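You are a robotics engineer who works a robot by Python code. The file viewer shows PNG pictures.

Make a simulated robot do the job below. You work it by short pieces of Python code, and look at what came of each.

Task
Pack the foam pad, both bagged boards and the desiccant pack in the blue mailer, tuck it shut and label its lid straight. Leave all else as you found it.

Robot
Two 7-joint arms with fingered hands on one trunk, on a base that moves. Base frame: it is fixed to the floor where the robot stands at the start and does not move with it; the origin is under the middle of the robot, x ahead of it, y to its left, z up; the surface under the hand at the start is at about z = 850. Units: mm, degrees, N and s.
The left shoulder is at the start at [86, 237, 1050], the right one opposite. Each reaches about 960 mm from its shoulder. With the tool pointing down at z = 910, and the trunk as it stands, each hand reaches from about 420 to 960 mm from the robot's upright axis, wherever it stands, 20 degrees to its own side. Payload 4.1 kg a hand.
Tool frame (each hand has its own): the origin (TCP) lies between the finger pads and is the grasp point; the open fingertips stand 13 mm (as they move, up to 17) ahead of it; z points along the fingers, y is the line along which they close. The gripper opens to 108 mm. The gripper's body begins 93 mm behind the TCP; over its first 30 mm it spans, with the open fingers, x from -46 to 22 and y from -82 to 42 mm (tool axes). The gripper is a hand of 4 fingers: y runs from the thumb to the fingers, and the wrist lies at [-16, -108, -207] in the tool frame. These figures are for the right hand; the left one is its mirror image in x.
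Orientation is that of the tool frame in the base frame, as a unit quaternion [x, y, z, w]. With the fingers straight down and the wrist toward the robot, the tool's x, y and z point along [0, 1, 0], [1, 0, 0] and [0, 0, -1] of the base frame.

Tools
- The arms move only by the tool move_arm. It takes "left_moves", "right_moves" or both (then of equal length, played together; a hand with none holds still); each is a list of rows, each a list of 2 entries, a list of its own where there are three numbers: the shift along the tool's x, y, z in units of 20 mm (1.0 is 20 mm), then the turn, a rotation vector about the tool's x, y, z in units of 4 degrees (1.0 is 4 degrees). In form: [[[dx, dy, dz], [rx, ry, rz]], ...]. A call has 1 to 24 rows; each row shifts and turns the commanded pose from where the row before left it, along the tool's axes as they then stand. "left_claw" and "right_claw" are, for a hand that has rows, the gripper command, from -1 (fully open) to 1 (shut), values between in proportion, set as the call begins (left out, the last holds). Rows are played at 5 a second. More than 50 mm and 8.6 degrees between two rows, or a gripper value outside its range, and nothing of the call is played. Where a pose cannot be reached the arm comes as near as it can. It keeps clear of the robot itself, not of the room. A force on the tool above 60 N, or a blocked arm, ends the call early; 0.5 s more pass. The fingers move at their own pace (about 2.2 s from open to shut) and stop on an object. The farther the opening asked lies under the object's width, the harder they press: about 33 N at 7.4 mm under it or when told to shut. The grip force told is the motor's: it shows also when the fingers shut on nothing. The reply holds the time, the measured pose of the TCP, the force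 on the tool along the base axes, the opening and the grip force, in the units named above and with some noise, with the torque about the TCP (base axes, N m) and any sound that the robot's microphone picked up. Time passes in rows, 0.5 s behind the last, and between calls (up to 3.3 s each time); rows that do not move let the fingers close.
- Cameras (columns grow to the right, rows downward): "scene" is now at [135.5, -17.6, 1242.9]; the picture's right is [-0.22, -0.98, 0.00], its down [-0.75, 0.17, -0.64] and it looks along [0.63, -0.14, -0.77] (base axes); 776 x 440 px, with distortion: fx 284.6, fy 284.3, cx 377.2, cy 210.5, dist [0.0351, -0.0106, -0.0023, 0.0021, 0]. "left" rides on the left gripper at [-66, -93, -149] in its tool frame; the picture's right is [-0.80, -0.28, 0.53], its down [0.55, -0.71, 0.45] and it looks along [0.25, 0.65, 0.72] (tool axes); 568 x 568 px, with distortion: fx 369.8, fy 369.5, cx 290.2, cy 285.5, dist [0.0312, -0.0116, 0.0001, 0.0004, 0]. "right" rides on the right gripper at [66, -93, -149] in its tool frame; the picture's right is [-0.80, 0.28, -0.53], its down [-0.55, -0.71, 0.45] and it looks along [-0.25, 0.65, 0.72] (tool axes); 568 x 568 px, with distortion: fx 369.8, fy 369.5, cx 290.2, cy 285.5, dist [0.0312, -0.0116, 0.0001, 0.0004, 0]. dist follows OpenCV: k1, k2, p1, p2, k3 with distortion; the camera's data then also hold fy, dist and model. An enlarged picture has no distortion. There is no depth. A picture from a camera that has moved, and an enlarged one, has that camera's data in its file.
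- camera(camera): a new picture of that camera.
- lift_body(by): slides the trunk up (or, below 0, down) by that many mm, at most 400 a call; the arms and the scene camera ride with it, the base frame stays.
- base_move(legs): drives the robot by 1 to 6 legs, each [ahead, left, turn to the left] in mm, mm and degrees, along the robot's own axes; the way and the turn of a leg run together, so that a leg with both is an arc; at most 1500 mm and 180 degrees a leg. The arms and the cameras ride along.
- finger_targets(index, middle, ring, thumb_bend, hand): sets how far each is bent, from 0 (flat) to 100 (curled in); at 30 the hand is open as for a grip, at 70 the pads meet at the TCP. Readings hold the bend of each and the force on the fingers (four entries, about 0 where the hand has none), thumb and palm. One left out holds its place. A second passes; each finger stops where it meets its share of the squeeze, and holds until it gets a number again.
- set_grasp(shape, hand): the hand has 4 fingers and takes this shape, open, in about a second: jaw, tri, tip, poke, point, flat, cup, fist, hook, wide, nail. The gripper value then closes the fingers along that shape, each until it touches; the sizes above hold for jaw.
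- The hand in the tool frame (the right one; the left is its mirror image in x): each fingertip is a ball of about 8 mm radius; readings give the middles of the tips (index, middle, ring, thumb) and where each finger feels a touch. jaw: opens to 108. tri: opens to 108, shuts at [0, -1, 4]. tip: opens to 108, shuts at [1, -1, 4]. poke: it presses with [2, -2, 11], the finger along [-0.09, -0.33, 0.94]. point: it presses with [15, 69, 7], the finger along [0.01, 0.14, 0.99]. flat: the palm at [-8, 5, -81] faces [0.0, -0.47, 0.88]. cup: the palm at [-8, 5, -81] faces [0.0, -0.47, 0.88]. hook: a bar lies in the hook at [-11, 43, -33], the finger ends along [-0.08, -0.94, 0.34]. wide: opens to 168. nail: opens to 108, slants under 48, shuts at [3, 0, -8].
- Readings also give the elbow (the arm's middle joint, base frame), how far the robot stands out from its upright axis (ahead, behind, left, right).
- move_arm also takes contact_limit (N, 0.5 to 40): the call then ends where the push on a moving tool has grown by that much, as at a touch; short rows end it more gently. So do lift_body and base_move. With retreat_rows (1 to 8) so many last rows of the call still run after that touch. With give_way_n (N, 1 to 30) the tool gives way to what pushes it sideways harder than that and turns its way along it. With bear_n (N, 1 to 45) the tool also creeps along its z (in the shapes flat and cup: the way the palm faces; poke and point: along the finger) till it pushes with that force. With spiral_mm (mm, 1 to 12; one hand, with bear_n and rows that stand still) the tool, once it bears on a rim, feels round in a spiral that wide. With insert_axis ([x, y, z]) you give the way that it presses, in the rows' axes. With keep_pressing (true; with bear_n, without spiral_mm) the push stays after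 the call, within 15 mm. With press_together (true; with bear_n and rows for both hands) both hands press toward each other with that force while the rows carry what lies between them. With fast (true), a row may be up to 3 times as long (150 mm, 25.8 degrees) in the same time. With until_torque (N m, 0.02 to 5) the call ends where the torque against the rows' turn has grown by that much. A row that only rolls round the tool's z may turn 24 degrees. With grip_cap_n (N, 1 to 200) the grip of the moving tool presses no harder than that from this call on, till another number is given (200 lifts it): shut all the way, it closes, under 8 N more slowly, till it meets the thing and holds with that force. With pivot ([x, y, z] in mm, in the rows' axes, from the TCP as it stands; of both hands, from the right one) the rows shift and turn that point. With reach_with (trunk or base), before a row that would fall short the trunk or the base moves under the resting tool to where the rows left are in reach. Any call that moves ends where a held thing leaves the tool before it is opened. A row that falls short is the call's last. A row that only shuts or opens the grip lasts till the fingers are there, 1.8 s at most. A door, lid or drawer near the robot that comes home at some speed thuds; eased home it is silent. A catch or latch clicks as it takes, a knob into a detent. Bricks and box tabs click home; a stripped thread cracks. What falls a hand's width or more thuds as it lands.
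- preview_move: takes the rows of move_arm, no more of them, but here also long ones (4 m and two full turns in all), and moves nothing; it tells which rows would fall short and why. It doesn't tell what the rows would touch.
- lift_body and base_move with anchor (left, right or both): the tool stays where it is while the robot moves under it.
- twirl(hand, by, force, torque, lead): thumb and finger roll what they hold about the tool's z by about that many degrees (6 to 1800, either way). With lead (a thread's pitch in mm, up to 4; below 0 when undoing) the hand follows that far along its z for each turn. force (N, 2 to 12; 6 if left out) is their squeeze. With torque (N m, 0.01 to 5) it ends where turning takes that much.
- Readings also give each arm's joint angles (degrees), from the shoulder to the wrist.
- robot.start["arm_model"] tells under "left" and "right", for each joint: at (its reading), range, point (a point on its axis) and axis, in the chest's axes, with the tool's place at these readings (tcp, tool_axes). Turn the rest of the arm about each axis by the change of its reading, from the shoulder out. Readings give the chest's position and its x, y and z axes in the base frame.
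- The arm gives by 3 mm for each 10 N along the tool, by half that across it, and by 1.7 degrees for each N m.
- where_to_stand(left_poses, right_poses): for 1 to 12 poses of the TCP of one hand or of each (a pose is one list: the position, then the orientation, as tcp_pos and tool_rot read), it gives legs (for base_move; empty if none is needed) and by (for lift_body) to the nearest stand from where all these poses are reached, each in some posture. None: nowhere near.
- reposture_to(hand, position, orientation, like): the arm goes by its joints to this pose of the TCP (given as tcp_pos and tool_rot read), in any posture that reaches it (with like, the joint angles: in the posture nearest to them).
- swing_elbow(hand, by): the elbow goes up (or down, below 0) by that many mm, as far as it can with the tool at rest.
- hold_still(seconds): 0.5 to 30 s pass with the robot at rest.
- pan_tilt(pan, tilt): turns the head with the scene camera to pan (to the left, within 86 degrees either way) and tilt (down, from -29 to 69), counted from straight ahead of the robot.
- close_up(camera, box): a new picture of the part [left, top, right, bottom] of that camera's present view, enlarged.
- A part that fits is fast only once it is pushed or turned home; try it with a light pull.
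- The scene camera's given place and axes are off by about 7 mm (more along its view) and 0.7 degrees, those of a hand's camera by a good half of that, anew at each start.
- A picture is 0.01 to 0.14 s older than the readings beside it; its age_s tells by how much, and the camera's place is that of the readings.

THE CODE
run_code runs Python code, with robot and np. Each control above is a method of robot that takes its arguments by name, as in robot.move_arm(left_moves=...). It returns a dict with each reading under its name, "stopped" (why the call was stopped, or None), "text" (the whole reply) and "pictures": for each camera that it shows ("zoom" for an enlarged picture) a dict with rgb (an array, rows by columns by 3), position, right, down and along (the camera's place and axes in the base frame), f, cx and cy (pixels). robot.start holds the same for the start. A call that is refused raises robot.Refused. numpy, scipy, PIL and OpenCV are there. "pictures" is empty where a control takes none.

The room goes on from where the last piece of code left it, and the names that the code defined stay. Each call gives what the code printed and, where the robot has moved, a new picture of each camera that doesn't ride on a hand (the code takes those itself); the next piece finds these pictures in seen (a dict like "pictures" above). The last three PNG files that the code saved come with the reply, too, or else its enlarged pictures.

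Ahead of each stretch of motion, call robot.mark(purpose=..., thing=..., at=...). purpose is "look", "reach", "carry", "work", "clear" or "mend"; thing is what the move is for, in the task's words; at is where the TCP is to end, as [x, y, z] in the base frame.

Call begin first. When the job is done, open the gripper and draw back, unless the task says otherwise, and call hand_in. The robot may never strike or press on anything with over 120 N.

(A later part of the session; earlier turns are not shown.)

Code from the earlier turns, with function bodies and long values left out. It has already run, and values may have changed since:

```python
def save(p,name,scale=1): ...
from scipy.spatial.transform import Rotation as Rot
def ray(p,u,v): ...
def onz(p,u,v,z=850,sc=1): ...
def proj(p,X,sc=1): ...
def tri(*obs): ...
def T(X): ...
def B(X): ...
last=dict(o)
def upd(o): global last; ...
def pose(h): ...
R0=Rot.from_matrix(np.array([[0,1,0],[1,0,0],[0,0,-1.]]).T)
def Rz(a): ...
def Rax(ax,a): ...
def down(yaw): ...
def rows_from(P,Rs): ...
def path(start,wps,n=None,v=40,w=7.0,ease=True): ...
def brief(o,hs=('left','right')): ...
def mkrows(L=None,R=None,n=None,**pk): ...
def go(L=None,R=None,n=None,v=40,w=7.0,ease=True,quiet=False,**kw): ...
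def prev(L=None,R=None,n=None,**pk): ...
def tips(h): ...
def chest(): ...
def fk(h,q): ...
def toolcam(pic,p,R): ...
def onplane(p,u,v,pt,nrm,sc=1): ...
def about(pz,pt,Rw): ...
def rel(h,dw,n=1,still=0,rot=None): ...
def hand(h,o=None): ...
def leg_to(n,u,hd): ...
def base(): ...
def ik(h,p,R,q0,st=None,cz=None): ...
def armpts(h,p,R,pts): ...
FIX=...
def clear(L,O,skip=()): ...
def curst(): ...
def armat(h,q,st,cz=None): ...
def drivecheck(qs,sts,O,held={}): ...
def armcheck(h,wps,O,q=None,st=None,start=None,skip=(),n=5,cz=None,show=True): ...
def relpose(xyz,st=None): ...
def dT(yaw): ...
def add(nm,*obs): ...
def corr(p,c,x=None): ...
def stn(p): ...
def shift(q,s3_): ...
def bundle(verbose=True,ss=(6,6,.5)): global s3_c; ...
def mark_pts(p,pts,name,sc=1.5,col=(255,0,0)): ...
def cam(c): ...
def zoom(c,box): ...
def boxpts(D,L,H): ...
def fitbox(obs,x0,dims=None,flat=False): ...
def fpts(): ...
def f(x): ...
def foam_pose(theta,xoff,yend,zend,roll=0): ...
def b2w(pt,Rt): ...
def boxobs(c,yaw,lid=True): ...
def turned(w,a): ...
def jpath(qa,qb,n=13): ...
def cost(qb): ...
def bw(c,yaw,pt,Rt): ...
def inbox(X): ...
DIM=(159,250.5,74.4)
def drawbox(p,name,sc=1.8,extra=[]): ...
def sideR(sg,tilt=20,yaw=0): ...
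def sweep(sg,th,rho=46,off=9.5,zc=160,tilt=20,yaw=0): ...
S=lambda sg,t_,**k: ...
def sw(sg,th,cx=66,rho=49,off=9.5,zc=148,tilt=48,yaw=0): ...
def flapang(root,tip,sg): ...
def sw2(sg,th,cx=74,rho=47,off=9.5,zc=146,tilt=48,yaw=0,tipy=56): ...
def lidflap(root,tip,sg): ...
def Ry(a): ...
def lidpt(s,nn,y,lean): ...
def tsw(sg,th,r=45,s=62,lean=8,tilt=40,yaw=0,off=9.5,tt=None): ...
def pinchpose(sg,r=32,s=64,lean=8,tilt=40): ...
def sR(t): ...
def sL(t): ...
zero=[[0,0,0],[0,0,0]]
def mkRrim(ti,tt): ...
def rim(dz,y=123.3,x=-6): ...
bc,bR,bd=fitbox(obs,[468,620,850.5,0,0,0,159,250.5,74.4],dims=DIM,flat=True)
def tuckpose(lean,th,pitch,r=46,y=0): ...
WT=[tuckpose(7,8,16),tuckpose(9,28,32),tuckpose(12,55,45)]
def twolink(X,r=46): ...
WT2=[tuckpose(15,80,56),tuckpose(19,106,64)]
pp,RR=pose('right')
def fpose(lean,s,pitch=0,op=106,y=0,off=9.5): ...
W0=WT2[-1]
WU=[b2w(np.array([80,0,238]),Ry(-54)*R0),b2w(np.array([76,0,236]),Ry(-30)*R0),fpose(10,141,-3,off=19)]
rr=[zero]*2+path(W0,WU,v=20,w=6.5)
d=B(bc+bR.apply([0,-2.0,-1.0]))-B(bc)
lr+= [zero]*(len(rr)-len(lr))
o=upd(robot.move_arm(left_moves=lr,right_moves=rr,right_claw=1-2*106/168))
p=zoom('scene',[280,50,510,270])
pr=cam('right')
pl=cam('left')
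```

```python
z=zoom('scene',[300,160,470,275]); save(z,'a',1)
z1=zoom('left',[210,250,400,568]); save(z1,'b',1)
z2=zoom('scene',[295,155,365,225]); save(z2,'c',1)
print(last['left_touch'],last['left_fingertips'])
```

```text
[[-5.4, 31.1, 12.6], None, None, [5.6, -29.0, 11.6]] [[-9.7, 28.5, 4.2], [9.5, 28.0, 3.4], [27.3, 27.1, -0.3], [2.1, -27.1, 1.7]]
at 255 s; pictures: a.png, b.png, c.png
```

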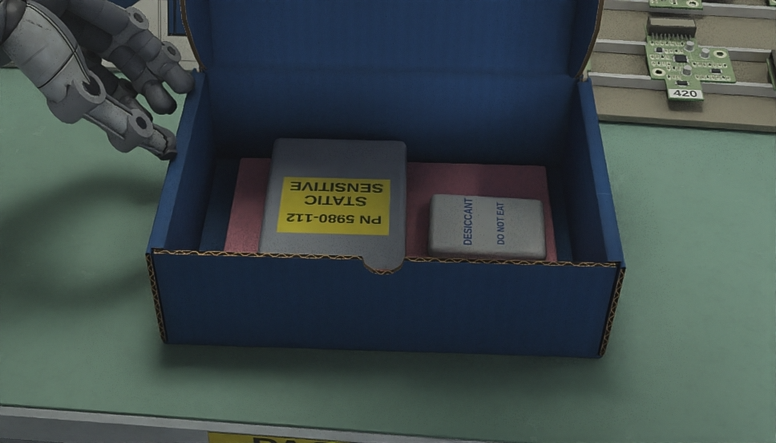

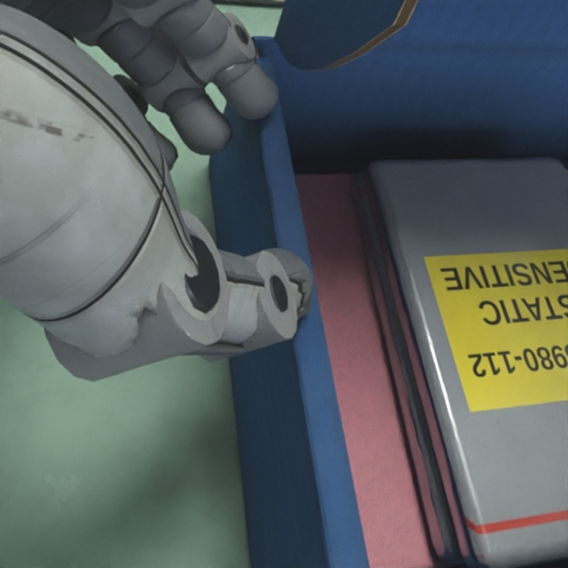

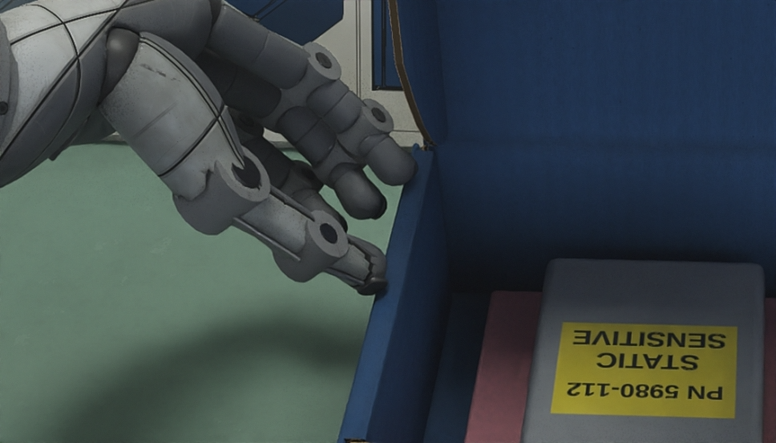

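```python
obs=[('FLt',z,146,251,1),('FRt',z,626,265,1),('FLb',z,164,343,1),('FRb',z,603,358,1),('BRt',z,591,83,1)]
bc,bR,bd=fitbox(obs,[468,620,850.5,0,0,0,159,250.5,74.4],dims=DIM,flat=True)
byaw=bR.as_euler('xyz',degrees=True)[2]; O=FIX+boxobs(bc,byaw)
for uv in ((262,140),(288,140),(297,340),(327,340),(328,567),(366,567),(252,38)): print(uv,inbox(onplane(z1,*uv,B([0,0,924.9]),[0,0,1])))
pp,RR=pose('left')
print([inbox(t).round(1) for t in tips('left')],[inbox(pp+RR.apply(t)).round(1) for t in last['left_touch'] if t])
# tuck: free edge corner and crease
pr=cam('right'); zs=zoom('scene',[310,65,460,175]); save(zs,'a',1); zr=zoom('right',[0,150,360,400]); save(zr,'b',1)
```

```text
fit [467.4 617.2 850.5   2.1   0.    0.  159.  250.5  74.4] rms mm 1.04
(262, 140) [ 45.5 126.2  74.4]
(288, 140) [ 45.5 118.1  74.4]
(297, 340) [-11.8 125.7  74.4]
(327, 340) [-12.4 118.   74.4]
(328, 567) [-56.5 127.1  74.4]
(366, 567) [-57.6 119.   74.4]
(252, 38) [ 85.3 123.9  74.4]
[array([ 55. , 128.5,  84.2]), array([ 51.2, 142.3,  71.3]), array([ 47.3, 157.1,  61.5]), array([ -1.8, 131.4,  84. ])] [array([ 56.9, 125.9,  75. ]), array([ -4.2, 126.6,  74.8])]
at 255 s; pictures: a.png, b.png
```

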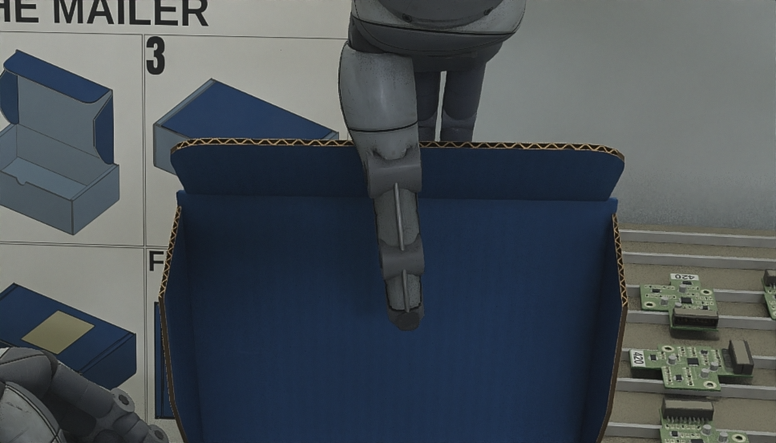

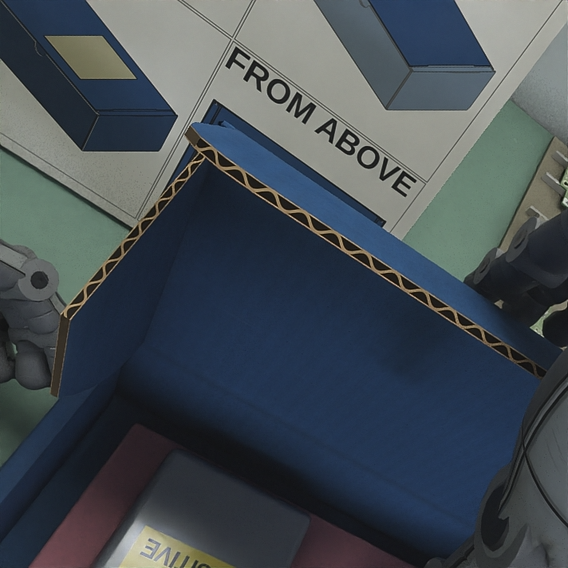

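```python
def liney(*obs):
    A=[];b=[]
    for p_,u,v in obs:
        o_,d_=ray(p_,u,v); a=inbox(o_); d=inbox(o_+d_*1000)-a; nn=np.array([d[2],-d[0]]); nn/=np.linalg.norm(nn); A.append(nn); b.append(nn@a[[0,2]])
    return np.linalg.lstsq(np.array(A),np.array(b),rcond=None)[0]
E=liney((zs,300,143),(zr,350,247)); print('tuck edge',E, twolink([E[0],0,E[1]],68))
print('flapL tip',inbox(tri((zs,163,298,1),(zr,66,317,1))[0]))
pp,RR=pose('left'); 
cmd0=(pp+B([0,0,-7.5])-B([0,0,0]),RR)   # commanded pose lies about 7.5 mm lower under 13 N
gl=inbox(pp); Rg=b2w(gl,Rot.identity())[1].inv()*RR
up=b2w(gl+[0,0,4],Rg); over=b2w(gl+[0,-6.0,5],Rz(2.5)*Rg); dn=b2w(gl+[0,-6.0,-8.0],Rz(2.5)*Rg)
lr=path(cmd0,[up],n=2,ease=False)+path(up,[over],n=2,ease=False)+[zero]+path(over,[dn],n=4,ease=False)
robot.mark(purpose='mend',thing='blue mailer (left rim hold seated again)',at=list(dn[0]))
o=upd(robot.move_arm(left_moves=lr)); brief(o,['left'])
pp,RR=pose('left')
print([inbox(t).round(1) for t in tips('left')],[inbox(pp+RR.apply(t)).round(1) for t in last['left_touch'] if t])
z1=zoom('left',[210,250,400,568]); save(z1,'b',1)
z2=zoom('scene',[295,155,365,225]); save(z2,'c',1)
```

```text
tuck edge [ 52.3 273.5] (np.float64(9.1), np.float64(56.6))
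flapL tip [ 32.8 112.9 204. ]
t 257.1 stopped: None
left T [486.5 743.8 935.8] base [719.8 521.3 935.8] F_T [ 0.7 -0.1 22.5] w 39.8 gf 0.1 ff [2.3, 0.0, 0.0, 0.0, 20.8, 0.1] J [32.0, 47.8, -24.6, 124.8, 48.7, -70.6, 87.2]
  >> left joints allow a turn about the tool's z of: [230.0, -100.0]
[array([ 51.7, 122.1,  84.7]), array([ 48.9, 133.8,  71.1]), array([ 44.5, 149.1,  62.7]), array([ -3.7, 120.9,  84.8])] [array([ 52.8, 118.3,  75.1]), array([ -7.9, 118.4,  75.7])]
at 257 s; pictures: scene, b.png, c.png
```

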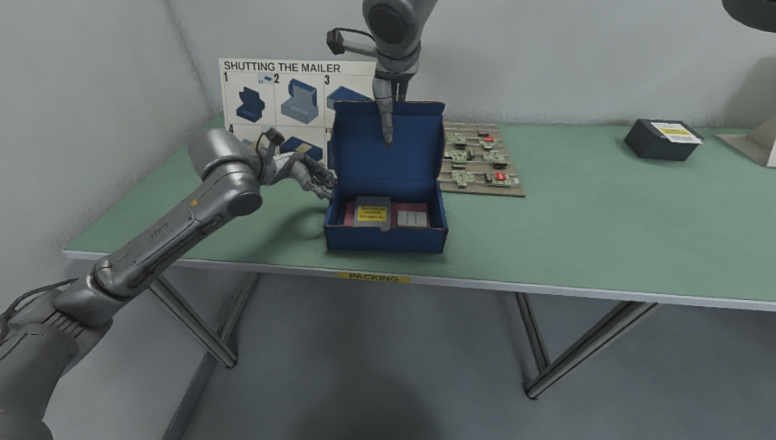

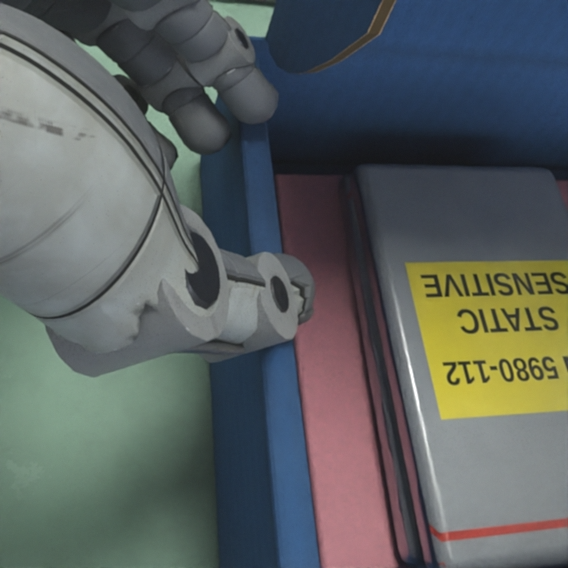

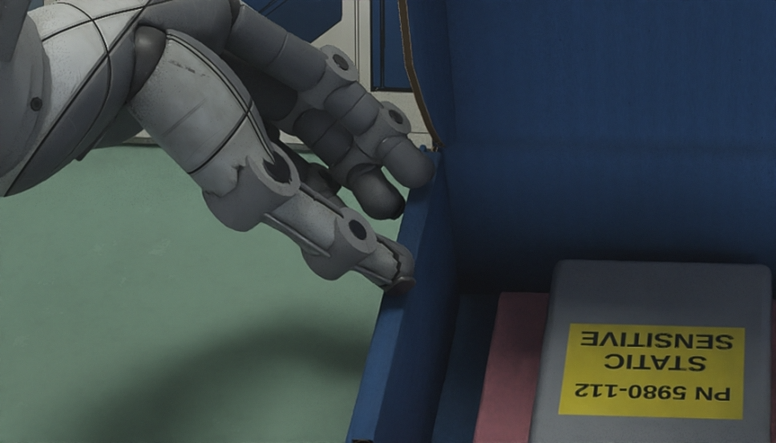

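```python
z=zoom('scene',[300,160,470,275]); save(z,'a',1)
for uv in ((242,140),(268,140),(264,360),(295,350),(281,567),(319,567)): print(uv,inbox(onplane(z1,*uv,B([0,0,924.9]),[0,0,1])))
```

```text
(242, 140) [ 43.9 123.9  74.4]
(268, 140) [ 44.2 115.9  74.4]
(264, 360) [-17.8 123.4  74.4]
(295, 350) [-15.7 115.3  74.4]
(281, 567) [-58.  123.9  74.4]
(319, 567) [-58.8 115.7  74.4]
at 257 s; pictures: a.png
```

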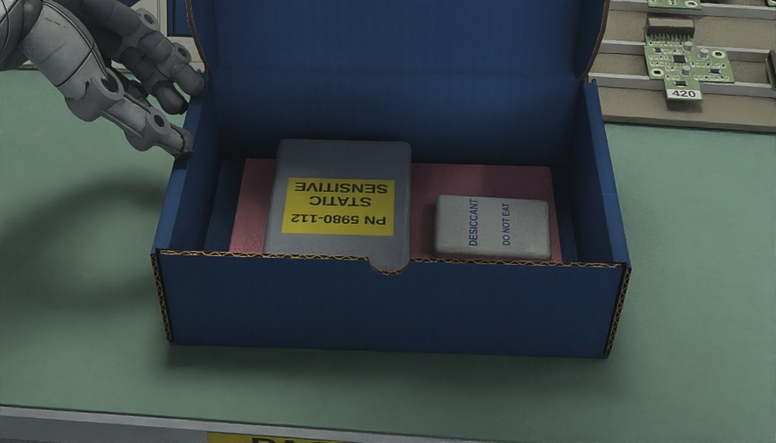

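```python
obs=[('FLt',z,151,252,1),('FRt',z,631,265,1),('FLb',z,169,343,1),('FRb',z,608,358,1),('BRt',z,596,83,1)]
bc,bR,bd=fitbox(obs,[468,620,850.5,0,0,0,159,250.5,74.4],dims=DIM,flat=True)
byaw=bR.as_euler('xyz',degrees=True)[2]; O=FIX+boxobs(bc,byaw)
WV=[fpose(l,s,pt,op=104,y=8) for l,s,pt in ((6,141,-3),(-8,140,-2),(-20,139,-1),(-33,138,0))]
robot.mark(purpose='work',thing='lid of the blue mailer',at=list(fpose(-58,138,0,op=104,y=8)[0]))
o=go(R=WV,v=14,contact_limit=7); brief(o,['left'])
print([inbox(t).round(1) for t in tips('right')],last['right_touch'])
p=zoom('scene',[290,90,490,280]); save(p,'a',1)
pr=cam('right'); save(pr,'b',1)
pl=cam('left'); save(pl,'c',1)
```

```text
fit [467.5 613.5 850.5   2.1   0.    0.  159.  250.5  74.4] rms mm 0.88
t 262.0 stopped: None
right T [ 418.8  619.2 1048.6] base [ 612.1  429.1 1048.6] F_T [1.2 0.1 1.9] w 105.3 gf 0.0 ff [0.1, 1.8, 0.0, 0.1, 0.1, 0.0] J [125.2, 39.8, -102.4, 100.7, -92.5, 62.6, -93.1]
  >> right joints allow a turn about the tool's z of: [320.0, -50.0]
t 262.0 stopped: None
left T [486.  743.7 935.3] base [719.3 521.4 935.3] F_T [ 0.2 -0.9 23.1] w 40.7 gf 0.0 ff [2.2, 0.5, 0.0, 0.0, 19.9, 0.1] J [32.0, 47.8, -24.6, 124.6, 48.9, -70.6, 87.2]
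  >> right joints allow a turn about the tool's z of: [320.0, -50.0]
[array([ 13.2,  15.2, 193.9]), array([ 12.9,  -2.9, 193.7]), array([ 12.1, -19.9, 197.4]), array([-108.8,    0.9,  196.3])] [None, [-10.8, 54.6, 7.9], None, None]
at 262 s; pictures: scene, a.png, b.png, c.png
```

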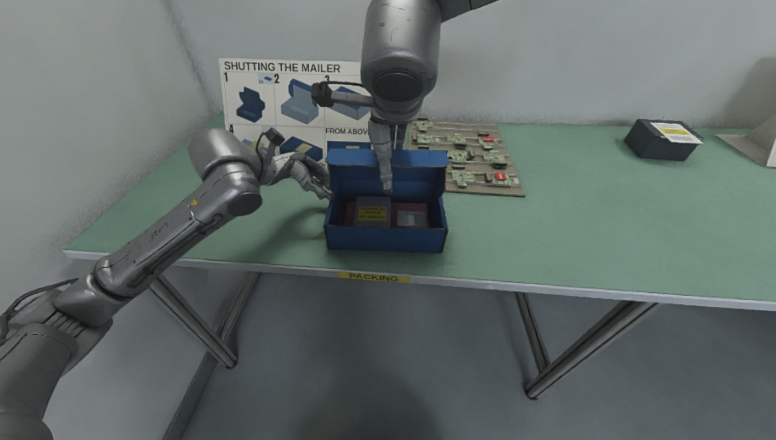

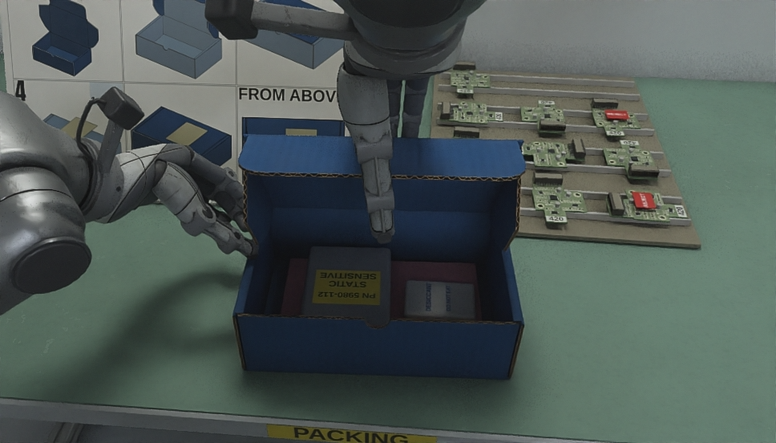

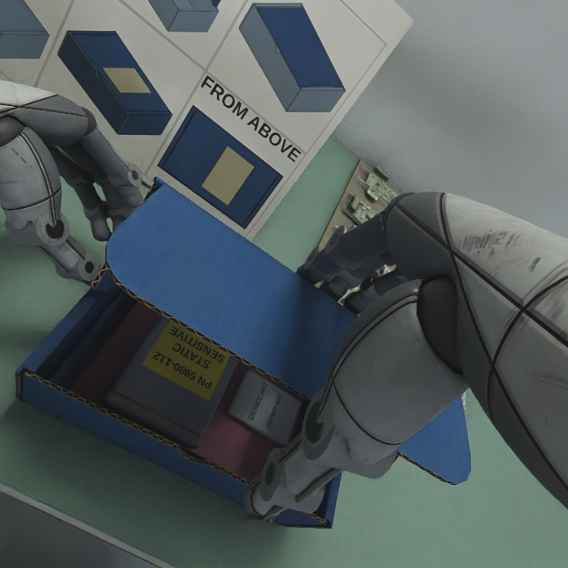

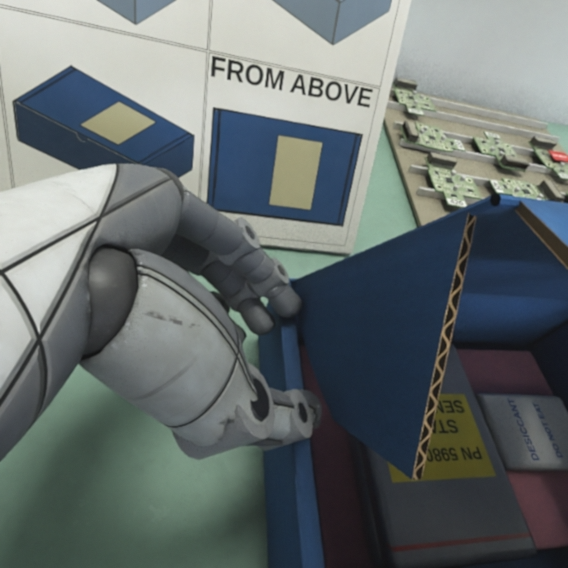

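```python
z=zoom('scene',[405,145,475,245]); save(z,'a',1)
z2=zoom('scene',[295,145,365,245]); save(z2,'b',1)
z1=zoom('left',[240,250,440,500]); save(z1,'c',1)
```

```text
at 262 s; pictures: a.png, b.png, c.png
```

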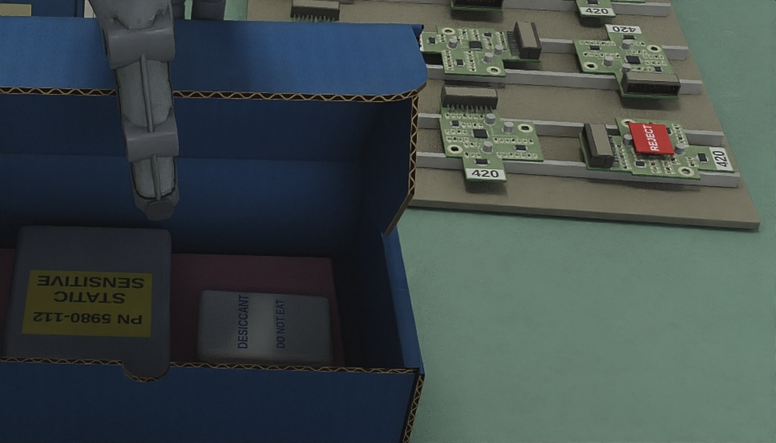

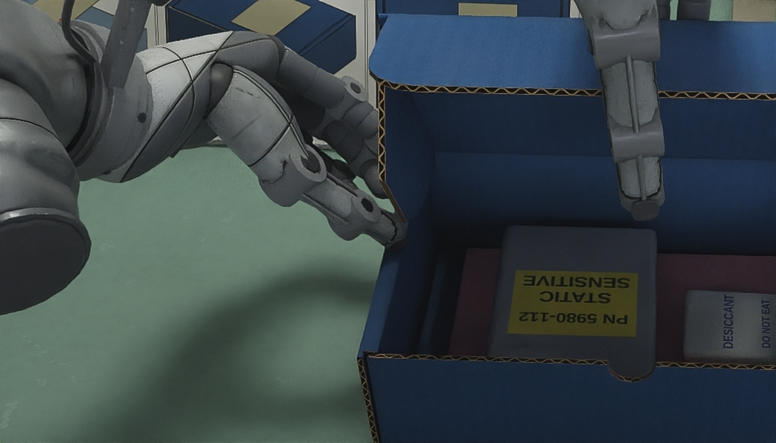

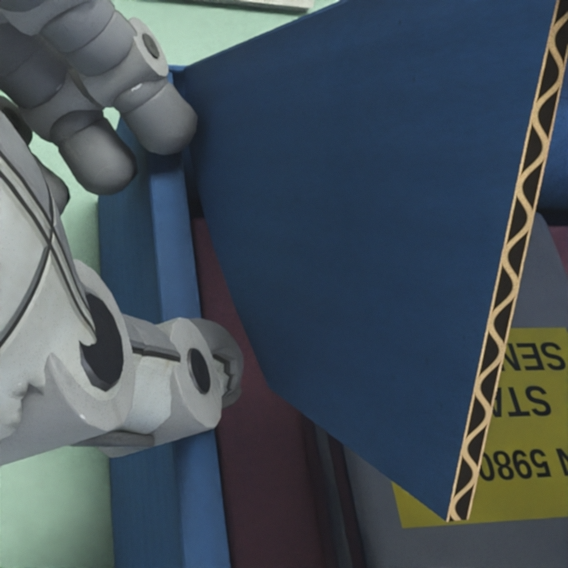

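```python
print(inbox(onplane(z,388,233,B([0,0,850.5+96]),[0,0,1])),inbox(onplane(z2,405,222,B([0,0,850.5+96]),[0,0,1])))
WV=[fpose(l,s,pt,op=104,y=8) for l,s,pt in ((-45,137,0),(-58,135,-1))]
o=go(R=WV,v=9,contact_limit=4); brief(o,['left'])
print([inbox(t).round(1) for t in tips('right')],last['right_touch'])
p=zoom('scene',[290,110,490,280]); save(p,'a',1)
pr=cam('right'); save(pr,'b',1)
pl=cam('left'); save(pl,'c',1)
```

```text
[  -8.9 -113.6   96. ] [-10.  111.6  96. ]
t 265.0 stopped: None
right T [ 374.2  617.5 1011. ] base [ 569.9  443.4 1011. ] F_T [ 2.1 -0.2  0.7] w 101.3 gf 0.0 ff [1.7, 0.3, 0.0, 0.1, 0.0, 0.0] J [125.4, 38.2, -103.4, 108.8, -96.3, 62.3, -82.8]
  >> right joints allow a turn about the tool's z of: [360.0, -60.0]
t 265.0 stopped: None
left T [486.5 743.7 935.3] base [719.8 521.2 935.3] F_T [-0.4 -2.3 21.4] w 41.6 gf 0.1 ff [4.4, 0.0, 0.0, 0.1, 18.2, 0.0] J [32.1, 47.8, -24.6, 124.6, 48.9, -70.5, 87.0]
  >> right joints allow a turn about the tool's z of: [360.0, -60.0]
[array([-36.3,  16.4, 155.5]), array([-33.5,  -2.8, 155.7]), array([-32.3, -19.7, 158.9]), array([-153.3,    0.6,  159.7])] [[8.7, 54.2, 10.0], None, None, None]
at 265 s; pictures: scene, a.png, b.png, c.png
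```

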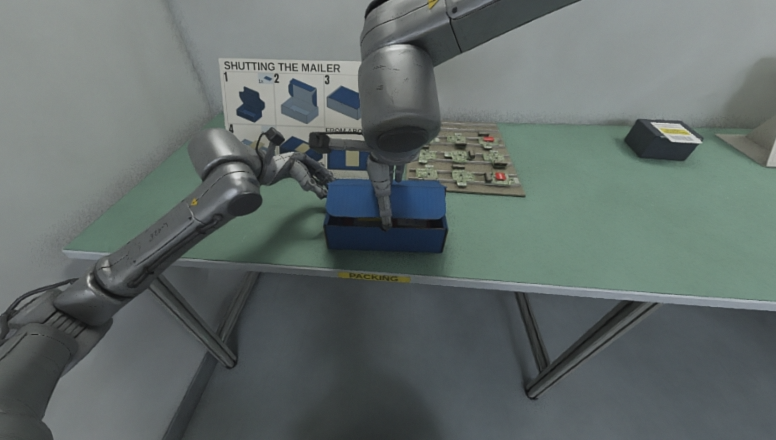

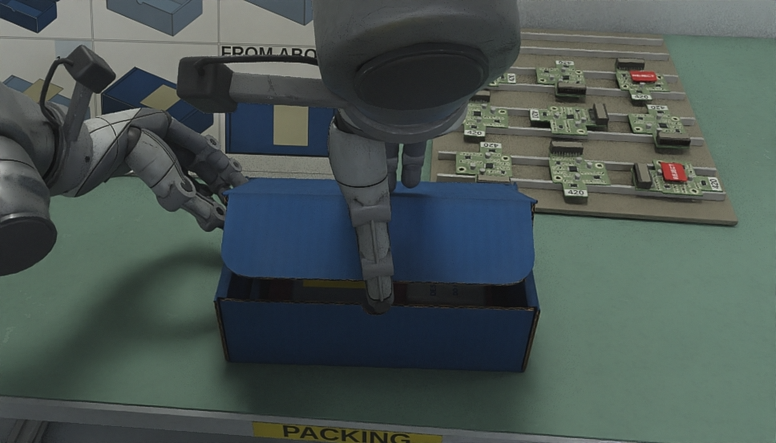

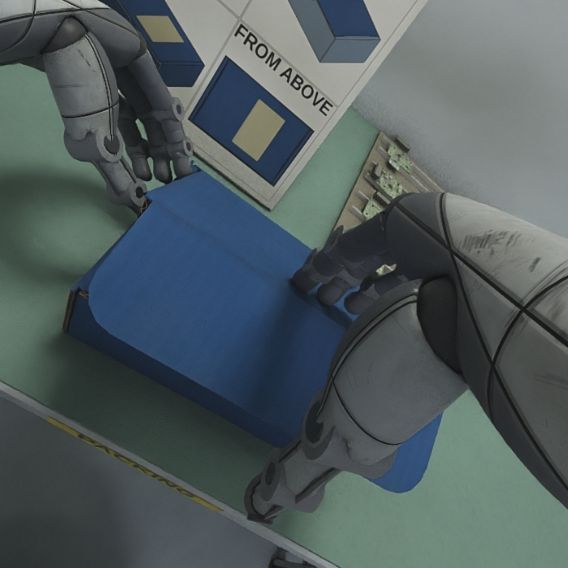

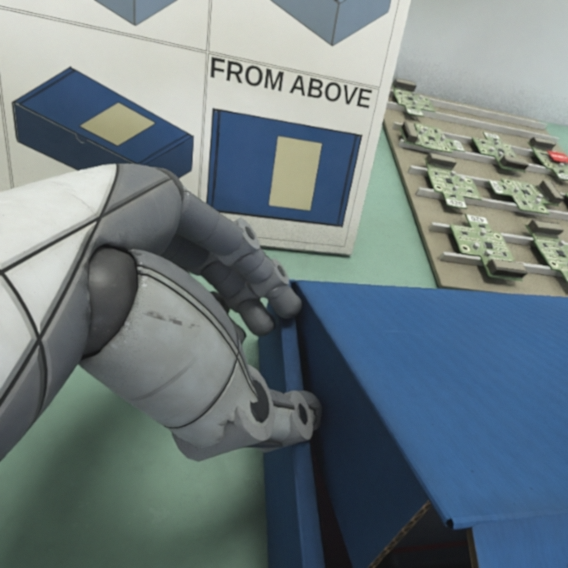

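```python
zs=zoom('scene',[315,170,455,260]); save(zs,'a',1); zr=zoom('right',[40,150,360,470]); save(zr,'b',1)
E=liney((p,300,279),(pr,200,388)); print('tuck edge',E, twolink([E[0],0,E[1]],68))
print('crease corner',tri((pl,450,522,1),(pr,146,196,1)),inbox(tri((pl,450,522,1),(pr,146,196,1))[0]))
pp,RR=pose('right'); print(inbox(pp),inbox(pp+RR.apply(last['right_touch'][0])),last['right_fingertips'])
```

```text
tuck edge [-120.1  139.4] (np.float64(-58.4), np.float64(45.3))
crease corner (array([ 644.1,  529.2, 1003.8]), [0.1, 0.1]) [-50.4 112.6 153.3]
[-93.    7.5 160.5] [-39.   16.2 149.6] [[8.9, 56.8, 4.0], [-10.3, 59.6, 3.8], [-27.2, 60.7, 0.7], [-6.8, -60.3, 1.8]]
at 265 s; pictures: a.png, b.png
```

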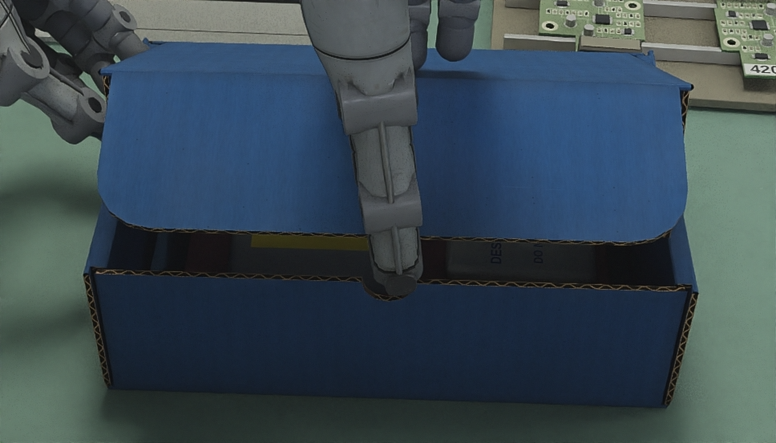

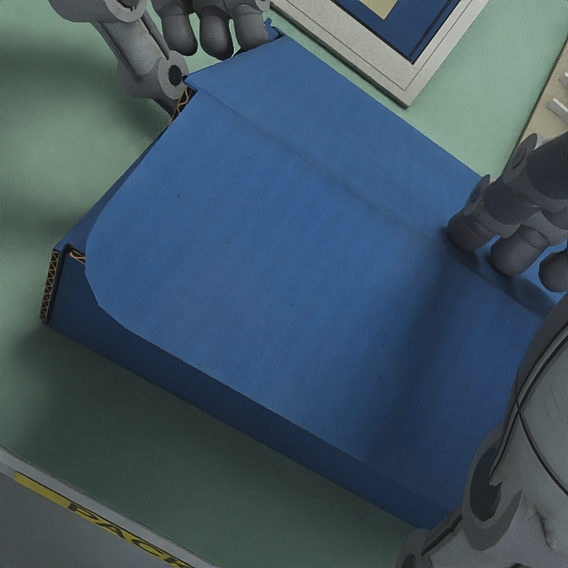

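```python
E=liney((zs,300,234),(zr,250,396)); print('tuck edge',E, twolink([E[0],0,E[1]],68))
robot.mark(purpose='work',thing='tuck flap of the mailer lid',at=list(b2w(np.array([-60,8,112]),R0)[0]))
o=upd(robot.finger_targets(thumb_bend=60,hand='right')); brief(o,['right'])
print(last['right_fingertips'],last['right_bend'],[inbox(t).round(1) for t in tips('right')],last['right_touch'])
p=zoom('scene',[290,110,490,280]); save(p,'a',1)
pr=cam('right'); save(pr,'b',1)
```

```text
tuck edge [-116.8  136.5] (np.float64(-57.3), np.float64(51.4))
t 266.3 stopped: None
right T [ 374.1  617.5 1011.2] base [ 569.8  443.4 1011.2] F_T [ 0.7 -0.2  1.4] w 57.0 gf 0.6 ff [1.8, 0.1, 0.0, 0.0, 0.0, 0.0] J [125.4, 38.2, -103.4, 108.8, -96.3, 62.3, -82.9]
[[7.2, 49.3, 6.4], [-10.7, 60.5, 4.3], [-27.2, 60.7, 0.7], [-1.5, -22.7, 3.2]] [36.0, 31.0, 31.0, 45.0] [array([-44. ,  14.7, 153.5]), array([-32.7,  -3.2, 155.4]), array([-32.4, -19.7, 159.1]), array([-115.9,    5.9,  157.9])] [[7.9, 45.3, 11.4], None, None, None]
at 266 s; pictures: scene, a.png, b.png
```

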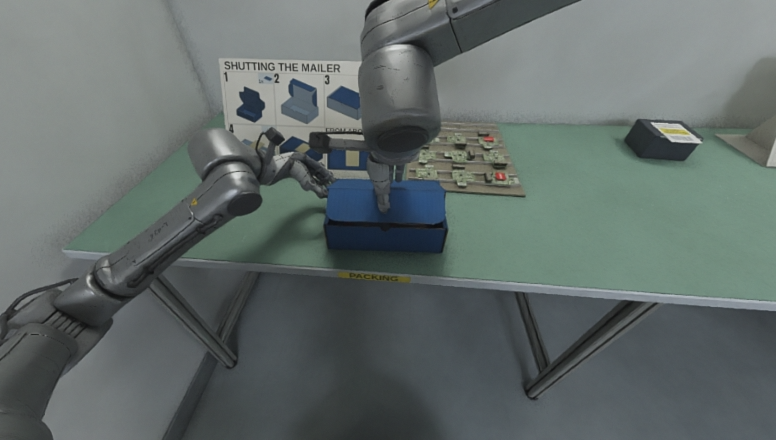

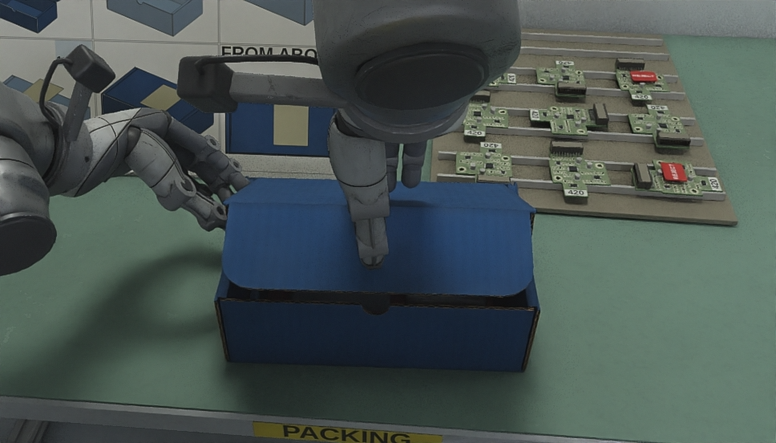

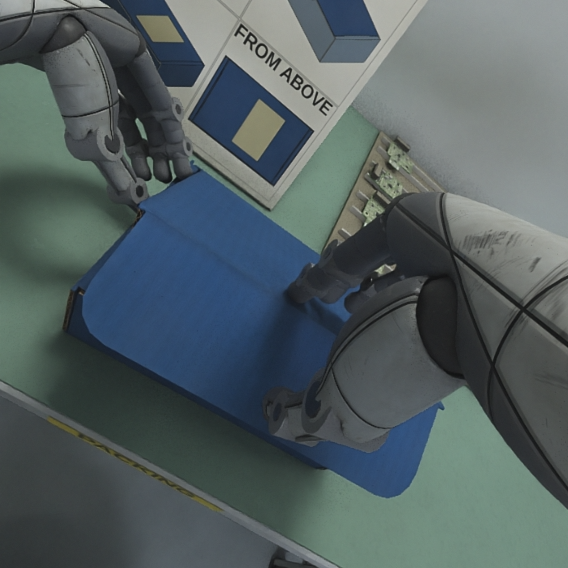

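```python
o=upd(robot.hold_still(seconds=0.5)); brief(o,['right'])
print(last['right_fingertips'],last['right_bend'],[inbox(t).round(1) for t in tips('right')],last['right_touch'])
zs=zoom('scene',[315,170,455,260]); save(zs,'a',1); zr=zoom('right',[40,150,360,470]); save(zr,'b',1); pl=cam('left'); save(pl,'c',1)
```

```text
t 266.8 stopped: None
right T [ 374.1  617.5 1011.1] base [ 569.8  443.4 1011.1] F_T [ 1.5 -0.4  0.7] w 57.0 gf 0.2 ff [1.7, 0.0, 0.1, 0.0, 0.0, 0.0] J [125.4, 38.2, -103.4, 108.8, -96.3, 62.3, -82.9]
[[7.2, 49.3, 6.4], [-10.7, 60.5, 4.3], [-27.2, 60.7, 0.7], [-1.5, -22.7, 3.2]] [36.0, 31.0, 31.0, 44.0] [array([-44. ,  14.7, 153.4]), array([-32.7,  -3.2, 155.3]), array([-32.4, -19.7, 159. ]), array([-115.9,    5.9,  157.8])] [[7.6, 46.5, 12.0], None, None, None]
at 267 s; pictures: scene, a.png, b.png, c.png
```

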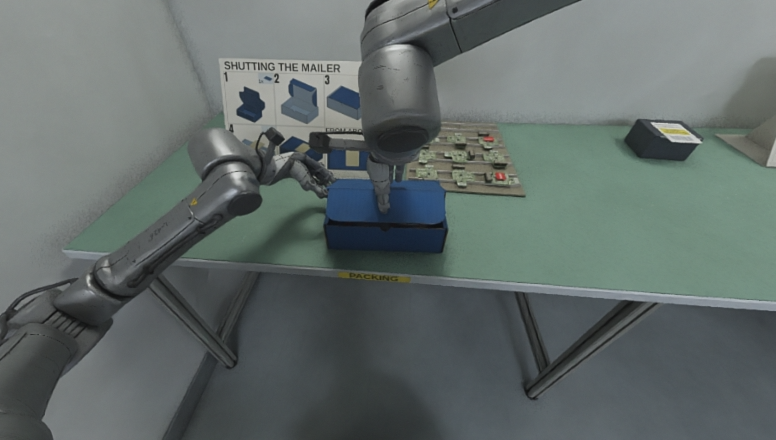

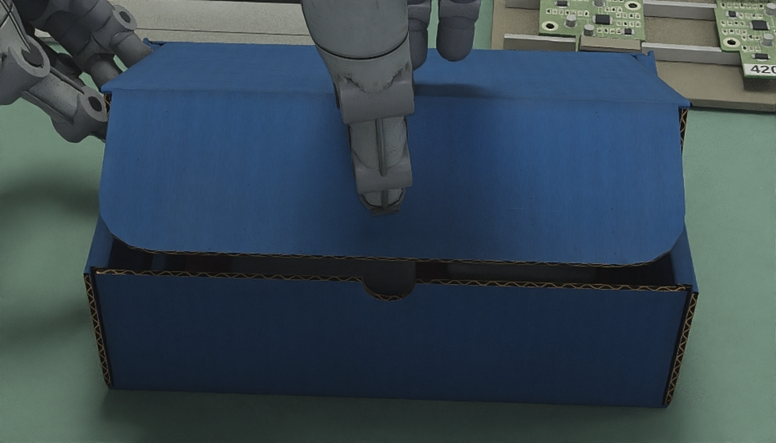

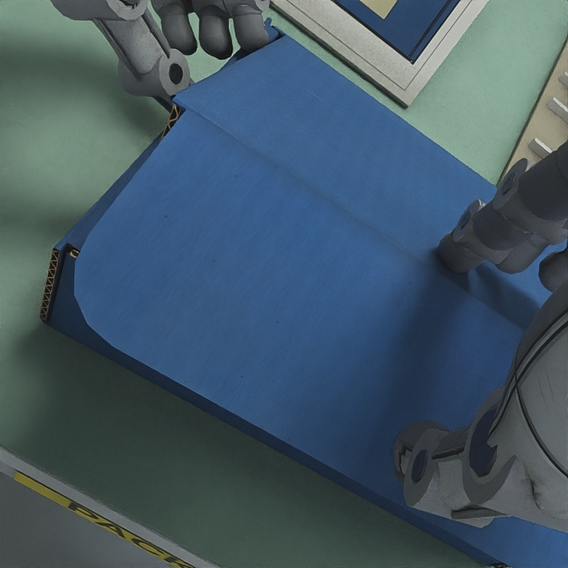

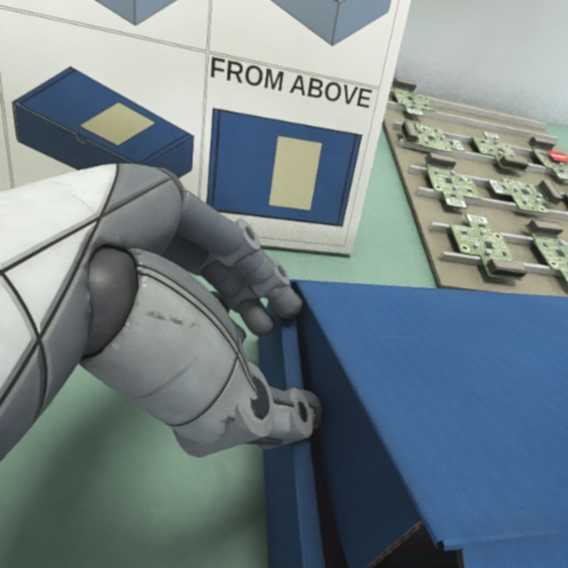

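```python
E=liney((zs,300,258),(zr,250,423)); print('tuck edge',E, twolink([E[0],0,E[1]],68))
X,e=tri((pl,440,543,1),(zr,173,100,1),(zs,104,90,1)); print(inbox(X),e)
print('crease',liney((zs,300,92),(zr,300,175)))
print('front wall top',liney((zs,150,271),(zr,76,254)))
pp,RR=pose('right'); print('touch',inbox(pp+RR.apply(last['right_touch'][0])))
ft=np.array(last['right_fingertips']); Ti=ft[0]; Tt=ft[3]; Tm=ft[1]
def lidN(phi,s,off):
    f=np.radians(phi); return np.array([78-s*np.cos(f)+off*np.sin(f),74.5+s*np.sin(f)+off*np.cos(f)])
def thumbN(phi,th,r,off=10.5,L=153):
    a=np.radians(th-phi); return lidN(phi,L,0)+r*np.array([-np.cos(a),-np.sin(a)])+off*np.array([-np.sin(a),np.cos(a)])
from scipy.optimize import brentq
def corner(phi,th,r,y=7.5,off=10.5,offf=10):
    Tp=thumbN(phi,th,r,off)
    def g(pt,which=None):
        Rt=Ry(-pt)*R0; f=np.radians(phi); out=[]
        for tip in (Ti,Tm):
            F=Tp+Rt.apply(tip-Tt)[[0,2]]-[78,74.5]; out.append((F@[np.sin(f),np.cos(f)]-offf,F@[-np.cos(f),np.sin(f)]))
        return out if which else min(o[0] for o in out)
    pt=brentq(g,-25,60); Rt=Ry(-pt)*R0
    tcp=np.array([Tp[0],0,Tp[1]])-Rt.apply(Tt); tcp[1]=y
    edge=thumbN(phi,th,68,0)
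    print('phi',phi,'th',th,'r',r,'pitch',round(pt,1),'thumb',Tp.round(0),'fing',np.round(g(pt,1),0).tolist(),'edge',edge.round(1),'tcp',tcp.round(0))
    return b2w(tcp,Rt)
WK=[corner(29.5,52,50),corner(30,70,48),corner(30,90,46),corner(30,112,44),corner(25,110,38),corner(19,104,27)]
q=armcheck('right',WK,O,skip=('mailer','lid','tuck'))
```

```text
tuck edge [-120.2  127.4] (np.float64(-60.2), np.float64(50.5))
[-54.7 113.  148.5] [1.3, 0.3, 1.5]
crease [-53.3 150.4]
front wall top [-80.2  76.6]
touch [-46.8  15.  147.8]
phi 29.5 th 52 r 50 pitch 9.6 thumb [-105.  140.] fing [[-0.0, 134.0], [9.0, 127.0]] edge [-118.   123.8] tcp [-84.   8. 147.]
phi 30 th 70 r 48 pitch 18.2 thumb [-98. 128.] fing [[-0.0, 129.0], [10.0, 123.0]] edge [-106.6  107.3] tcp [-77.   8. 138.]
phi 30 th 90 r 46 pitch 23.5 thumb [-87. 116.] fing [[0.0, 118.0], [10.0, 113.0]] edge [-88.5  92.1] tcp [-67.   8. 128.]
phi 30 th 112 r 44 pitch 22.0 thumb [-71. 109.] fing [[-0.0, 99.0], [10.0, 94.0]] edge [-64.   83.7] tcp [-51.   8. 120.]
phi 25 th 110 r 38 pitch 20.7 thumb [-74. 102.] fing [[0.0, 97.0], [9.0, 91.0]] edge [-66.6  71.4] tcp [-54.   8. 113.]
phi 19 th 104 r 27 pitch 16.1 thumb [-79.  98.] fing [[0.0, 96.0], [8.0, 88.0]] edge [-72.6  56.6] tcp [-59.   8. 108.]
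right T [383.7 617.9 997.9] q [ 126.   35. -105.  114. -111.   65.  -68.] err 0.0 elbow [ 242.  337. 1391.] (159, 'thumb', 'table')
right T [389.8 618.2 988.8] q [ 126.   31. -106.  118. -121.   71.  -57.] err 0.0 elbow [ 246.  361. 1386.] (142, 'thumb', 'table')
right T [400.2 618.5 978.9] q [ 125.   28. -108.  119. -128.   76.  -51.] err 0.0 elbow [ 253.  378. 1375.] (126, 'thumb', 'table')
right T [416.1 619.1 970.8] q [ 124.   28. -108.  116. -128.   73.  -54.] err 0.0 elbow [ 258.  372. 1368.] (120, 'thumb', 'table')
right T [412.9 619.  963.7] q [ 123.   28. -108.  116. -127.   72.  -54.] err 0.0 elbow [ 260.  372. 1364.] (114, 'thumb', 'table')
right T [408.7 618.9 958.2] q [ 123.   29. -108.  114. -123.   68.  -58.] err 0.0 elbow [ 261.  363. 1363.] (113, 'thumb', 'table')
at 267 s; pictures: none, as the robot has not moved
```

```python
o=go(R=WK[:4],v=7,w=3,contact_limit=9); brief(o,['left'])
pp,RR=pose('right')
print(last['right_fingertips'],[inbox(t).round(1) for t in tips('right')],[inbox(pp+RR.apply(t)).round(1) for t in last['right_touch'] if t])
zs=zoom('scene',[315,170,455,260]); save(zs,'a',1); pr=cam('right'); save(pr,'b',1); pl=cam('left'); save(pl,'c',1)
```

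```text
t 270.0 stopped: None
right T [415.1 619.5 970. ] base [608.8 430.6 970. ] F_T [-5.1 -0.1  1.9] w 56.9 gf 2.8 ff [0.0, 0.0, 0.1, 0.0, 4.9, 0.0] J [124.8, 28.1, -108.8, 117.1, -127.9, 72.6, -52.5]
  >> right joints allow a turn about the tool's z of: [270.0, -150.0]
t 270.0 stopped: None
left T [486.  743.8 935.3] base [719.4 521.5 935.3] F_T [-0.9 -2.2 22. ] w 40.6 gf 0.1 ff [4.7, 0.0, 0.1, 0.0, 18.5, 0.0] J [32.0, 47.7, -24.6, 124.5, 48.8, -70.5, 87.1]
  >> right joints allow a turn about the tool's z of: [270.0, -150.0]
[[8.3, 46.3, 8.4], [-10.7, 60.5, 4.3], [-27.2, 60.7, 0.7], [-2.8, -24.6, 2.9]] [array([ -6. ,  16.3, 129. ]), array([  5.7,  -2.6, 138.1]), array([  4.6, -19.2, 141.5]), array([-73.8,   5. , 107.6])] [array([-67.1,   6. , 107. ])]
at 270 s; pictures: scene, a.png, b.png, c.png
```

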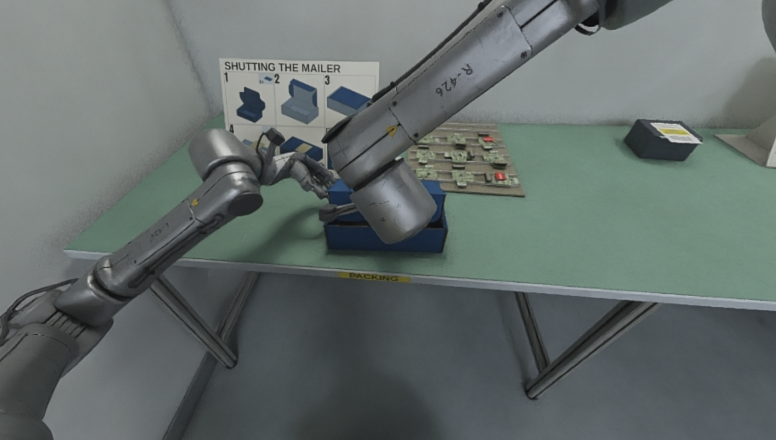

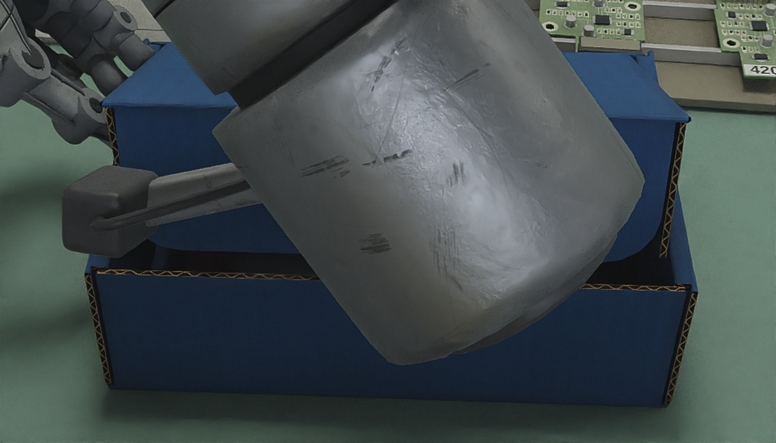

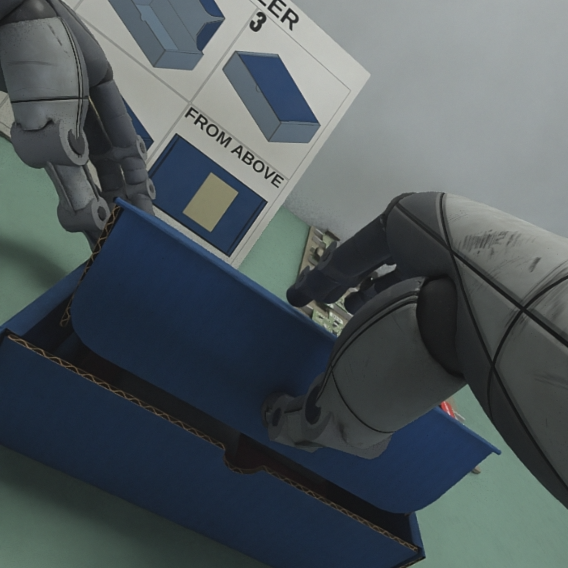

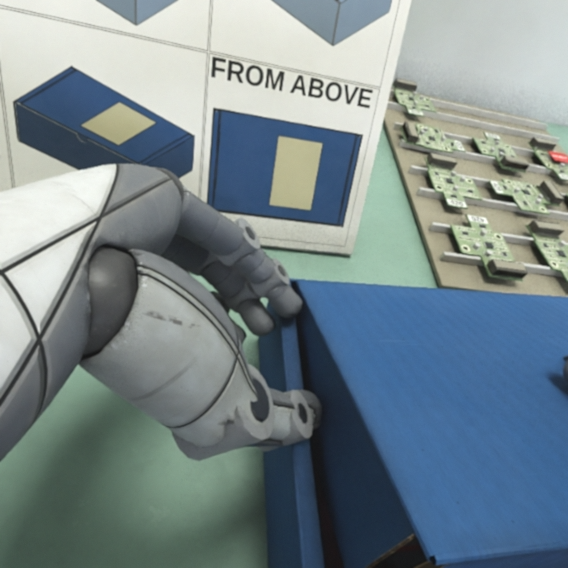

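```python
E=liney((zs,250,252),(pr,150,388)); print('tuck edge',E)
print('crease',liney((zs,150,106),(pr,200,247)))
print('wall',liney((zs,150,272),(pr,100,388)))
zr=zoom('right',[0,280,240,480]); save(zr,'a',1)
X,e=tri((pl,432,560,1),(pr,118,199,1),(zs,103,104,1)); print(inbox(X),e)
```

```text
tuck edge [-100.4  109.8]
crease [-69.3 154.8]
wall [-100.2   96.9]
[-57.2 112.8 144.7] [2.2, 1.8, 0.5]
at 270 s; pictures: a.png
```

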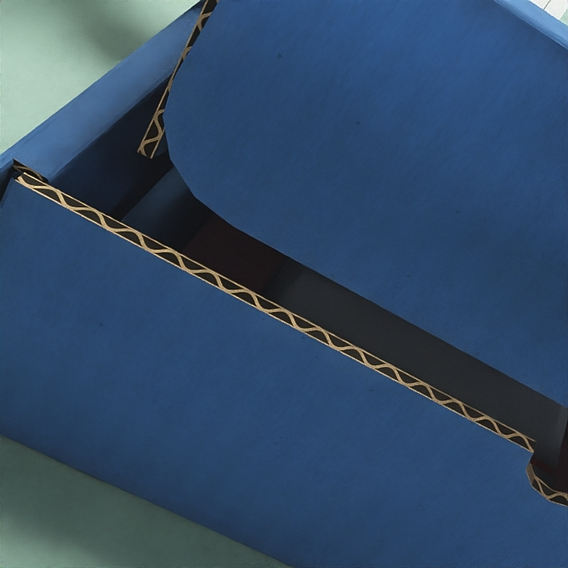

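```python
def rayxz(p_,u,v):
    o_,d_=ray(p_,u,v); a=inbox(o_); d=inbox(o_+d_*1000)-a; d=d[[0,2]]; return a[[0,2]],d/np.linalg.norm(d)
C=np.array([-58.5,145.])
for p_,u,v in ((zr,350,289),(zs,250,252)):
    a,d=rayxz(p_,u,v); b_=(a-C)@d; disc=b_**2-((a-C)@(a-C)-68**2); print('edge',a+(-b_+np.sqrt(disc))*d)
for p_,u,v in ((zr,350,353),(zs,150,272)):
    a,d=rayxz(p_,u,v); print('wall',a+(74.4-a[1])/d[1]*d)
for p_,u,v in ((zr,350,289),(zs,250,252)):
    a,d=rayxz(p_,u,v); print('edge at z=78',a+(78-a[1])/d[1]*d)
```

```text
edge [-70.8  78.1]
edge [-68.7  77.8]
wall [-81.1  74.4]
wall [-78.6  74.4]
edge at z=78 [-70.7  78. ]
edge at z=78 [-68.9  78. ]
at 270 s; pictures: none, as the robot has not moved
```

```python
def tobox(W):
    return inbox(W[0]), b2w([0,0,0],Rot.identity())[1].inv()*W[1]
def hingerot(W,a,d=(0,0,0)):
    g,Rg=tobox(W); H=np.array([78,0,74.5]); return b2w(H+Ry(-a).apply(g-H)+d,Ry(-a)*Rg)
W0=WK[3]; WD=[hingerot(W0,4,(0.5,0,0)),hingerot(W0,9,(0.5,0,0))]
print([inbox(w[0]).round(1) for w in WD])
o=upd(robot.move_arm(right_moves=path(W0,WD,n=5),contact_limit=7)); brief(o)
pp,RR=pose('right')
print(last['right_fingertips'],[inbox(t).round(1) for t in tips('right')],[inbox(pp+RR.apply(t)).round(1) for t in last['right_touch'] if t])
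zs=zoom('scene',[315,170,455,260]); save(zs,'a',1); pr=cam('right'); save(pr,'b',1); pl=cam('left'); save(pl,'c',1)
```

```text
[array([-53.5,   7.5, 111.2]), array([-56.2,   7.5,  99.6])]
t 271.4 stopped: None
left T [486.4 743.7 935.3] base [719.7 521.3 935.3] F_T [ 1.5 -2.8 21.8] w 41.0 gf 0.1 ff [4.2, 0.1, 0.0, 0.0, 18.9, 0.1] J [32.1, 47.7, -24.6, 124.5, 48.8, -70.4, 87.1]
right T [409.9 618.2 950.5] base [603.5 431.3 950.5] F_T [-4.7  0.5  1.8] w 56.4 gf 2.2 ff [0.0, 0.0, 0.0, 0.1, 4.4, 0.0] J [122.5, 21.9, -110.8, 121.1, -137.7, 84.2, -41.9]
  >> right joints allow a turn about the tool's z of: [310.0, -150.0]
[[8.3, 46.3, 8.4], [-10.7, 60.5, 4.3], [-27.2, 60.7, 0.7], [-1.6, -24.1, 2.6]] [array([-13.3,  15.4, 116.4]), array([ -3. ,  -3.6, 127.2]), array([ -4.6, -20.1, 130.4]), array([-76.7,   5.1,  85.5])] [array([-71.1,   4.5,  85.8])]
at 271 s; pictures: scene, a.png, b.png, c.png
```

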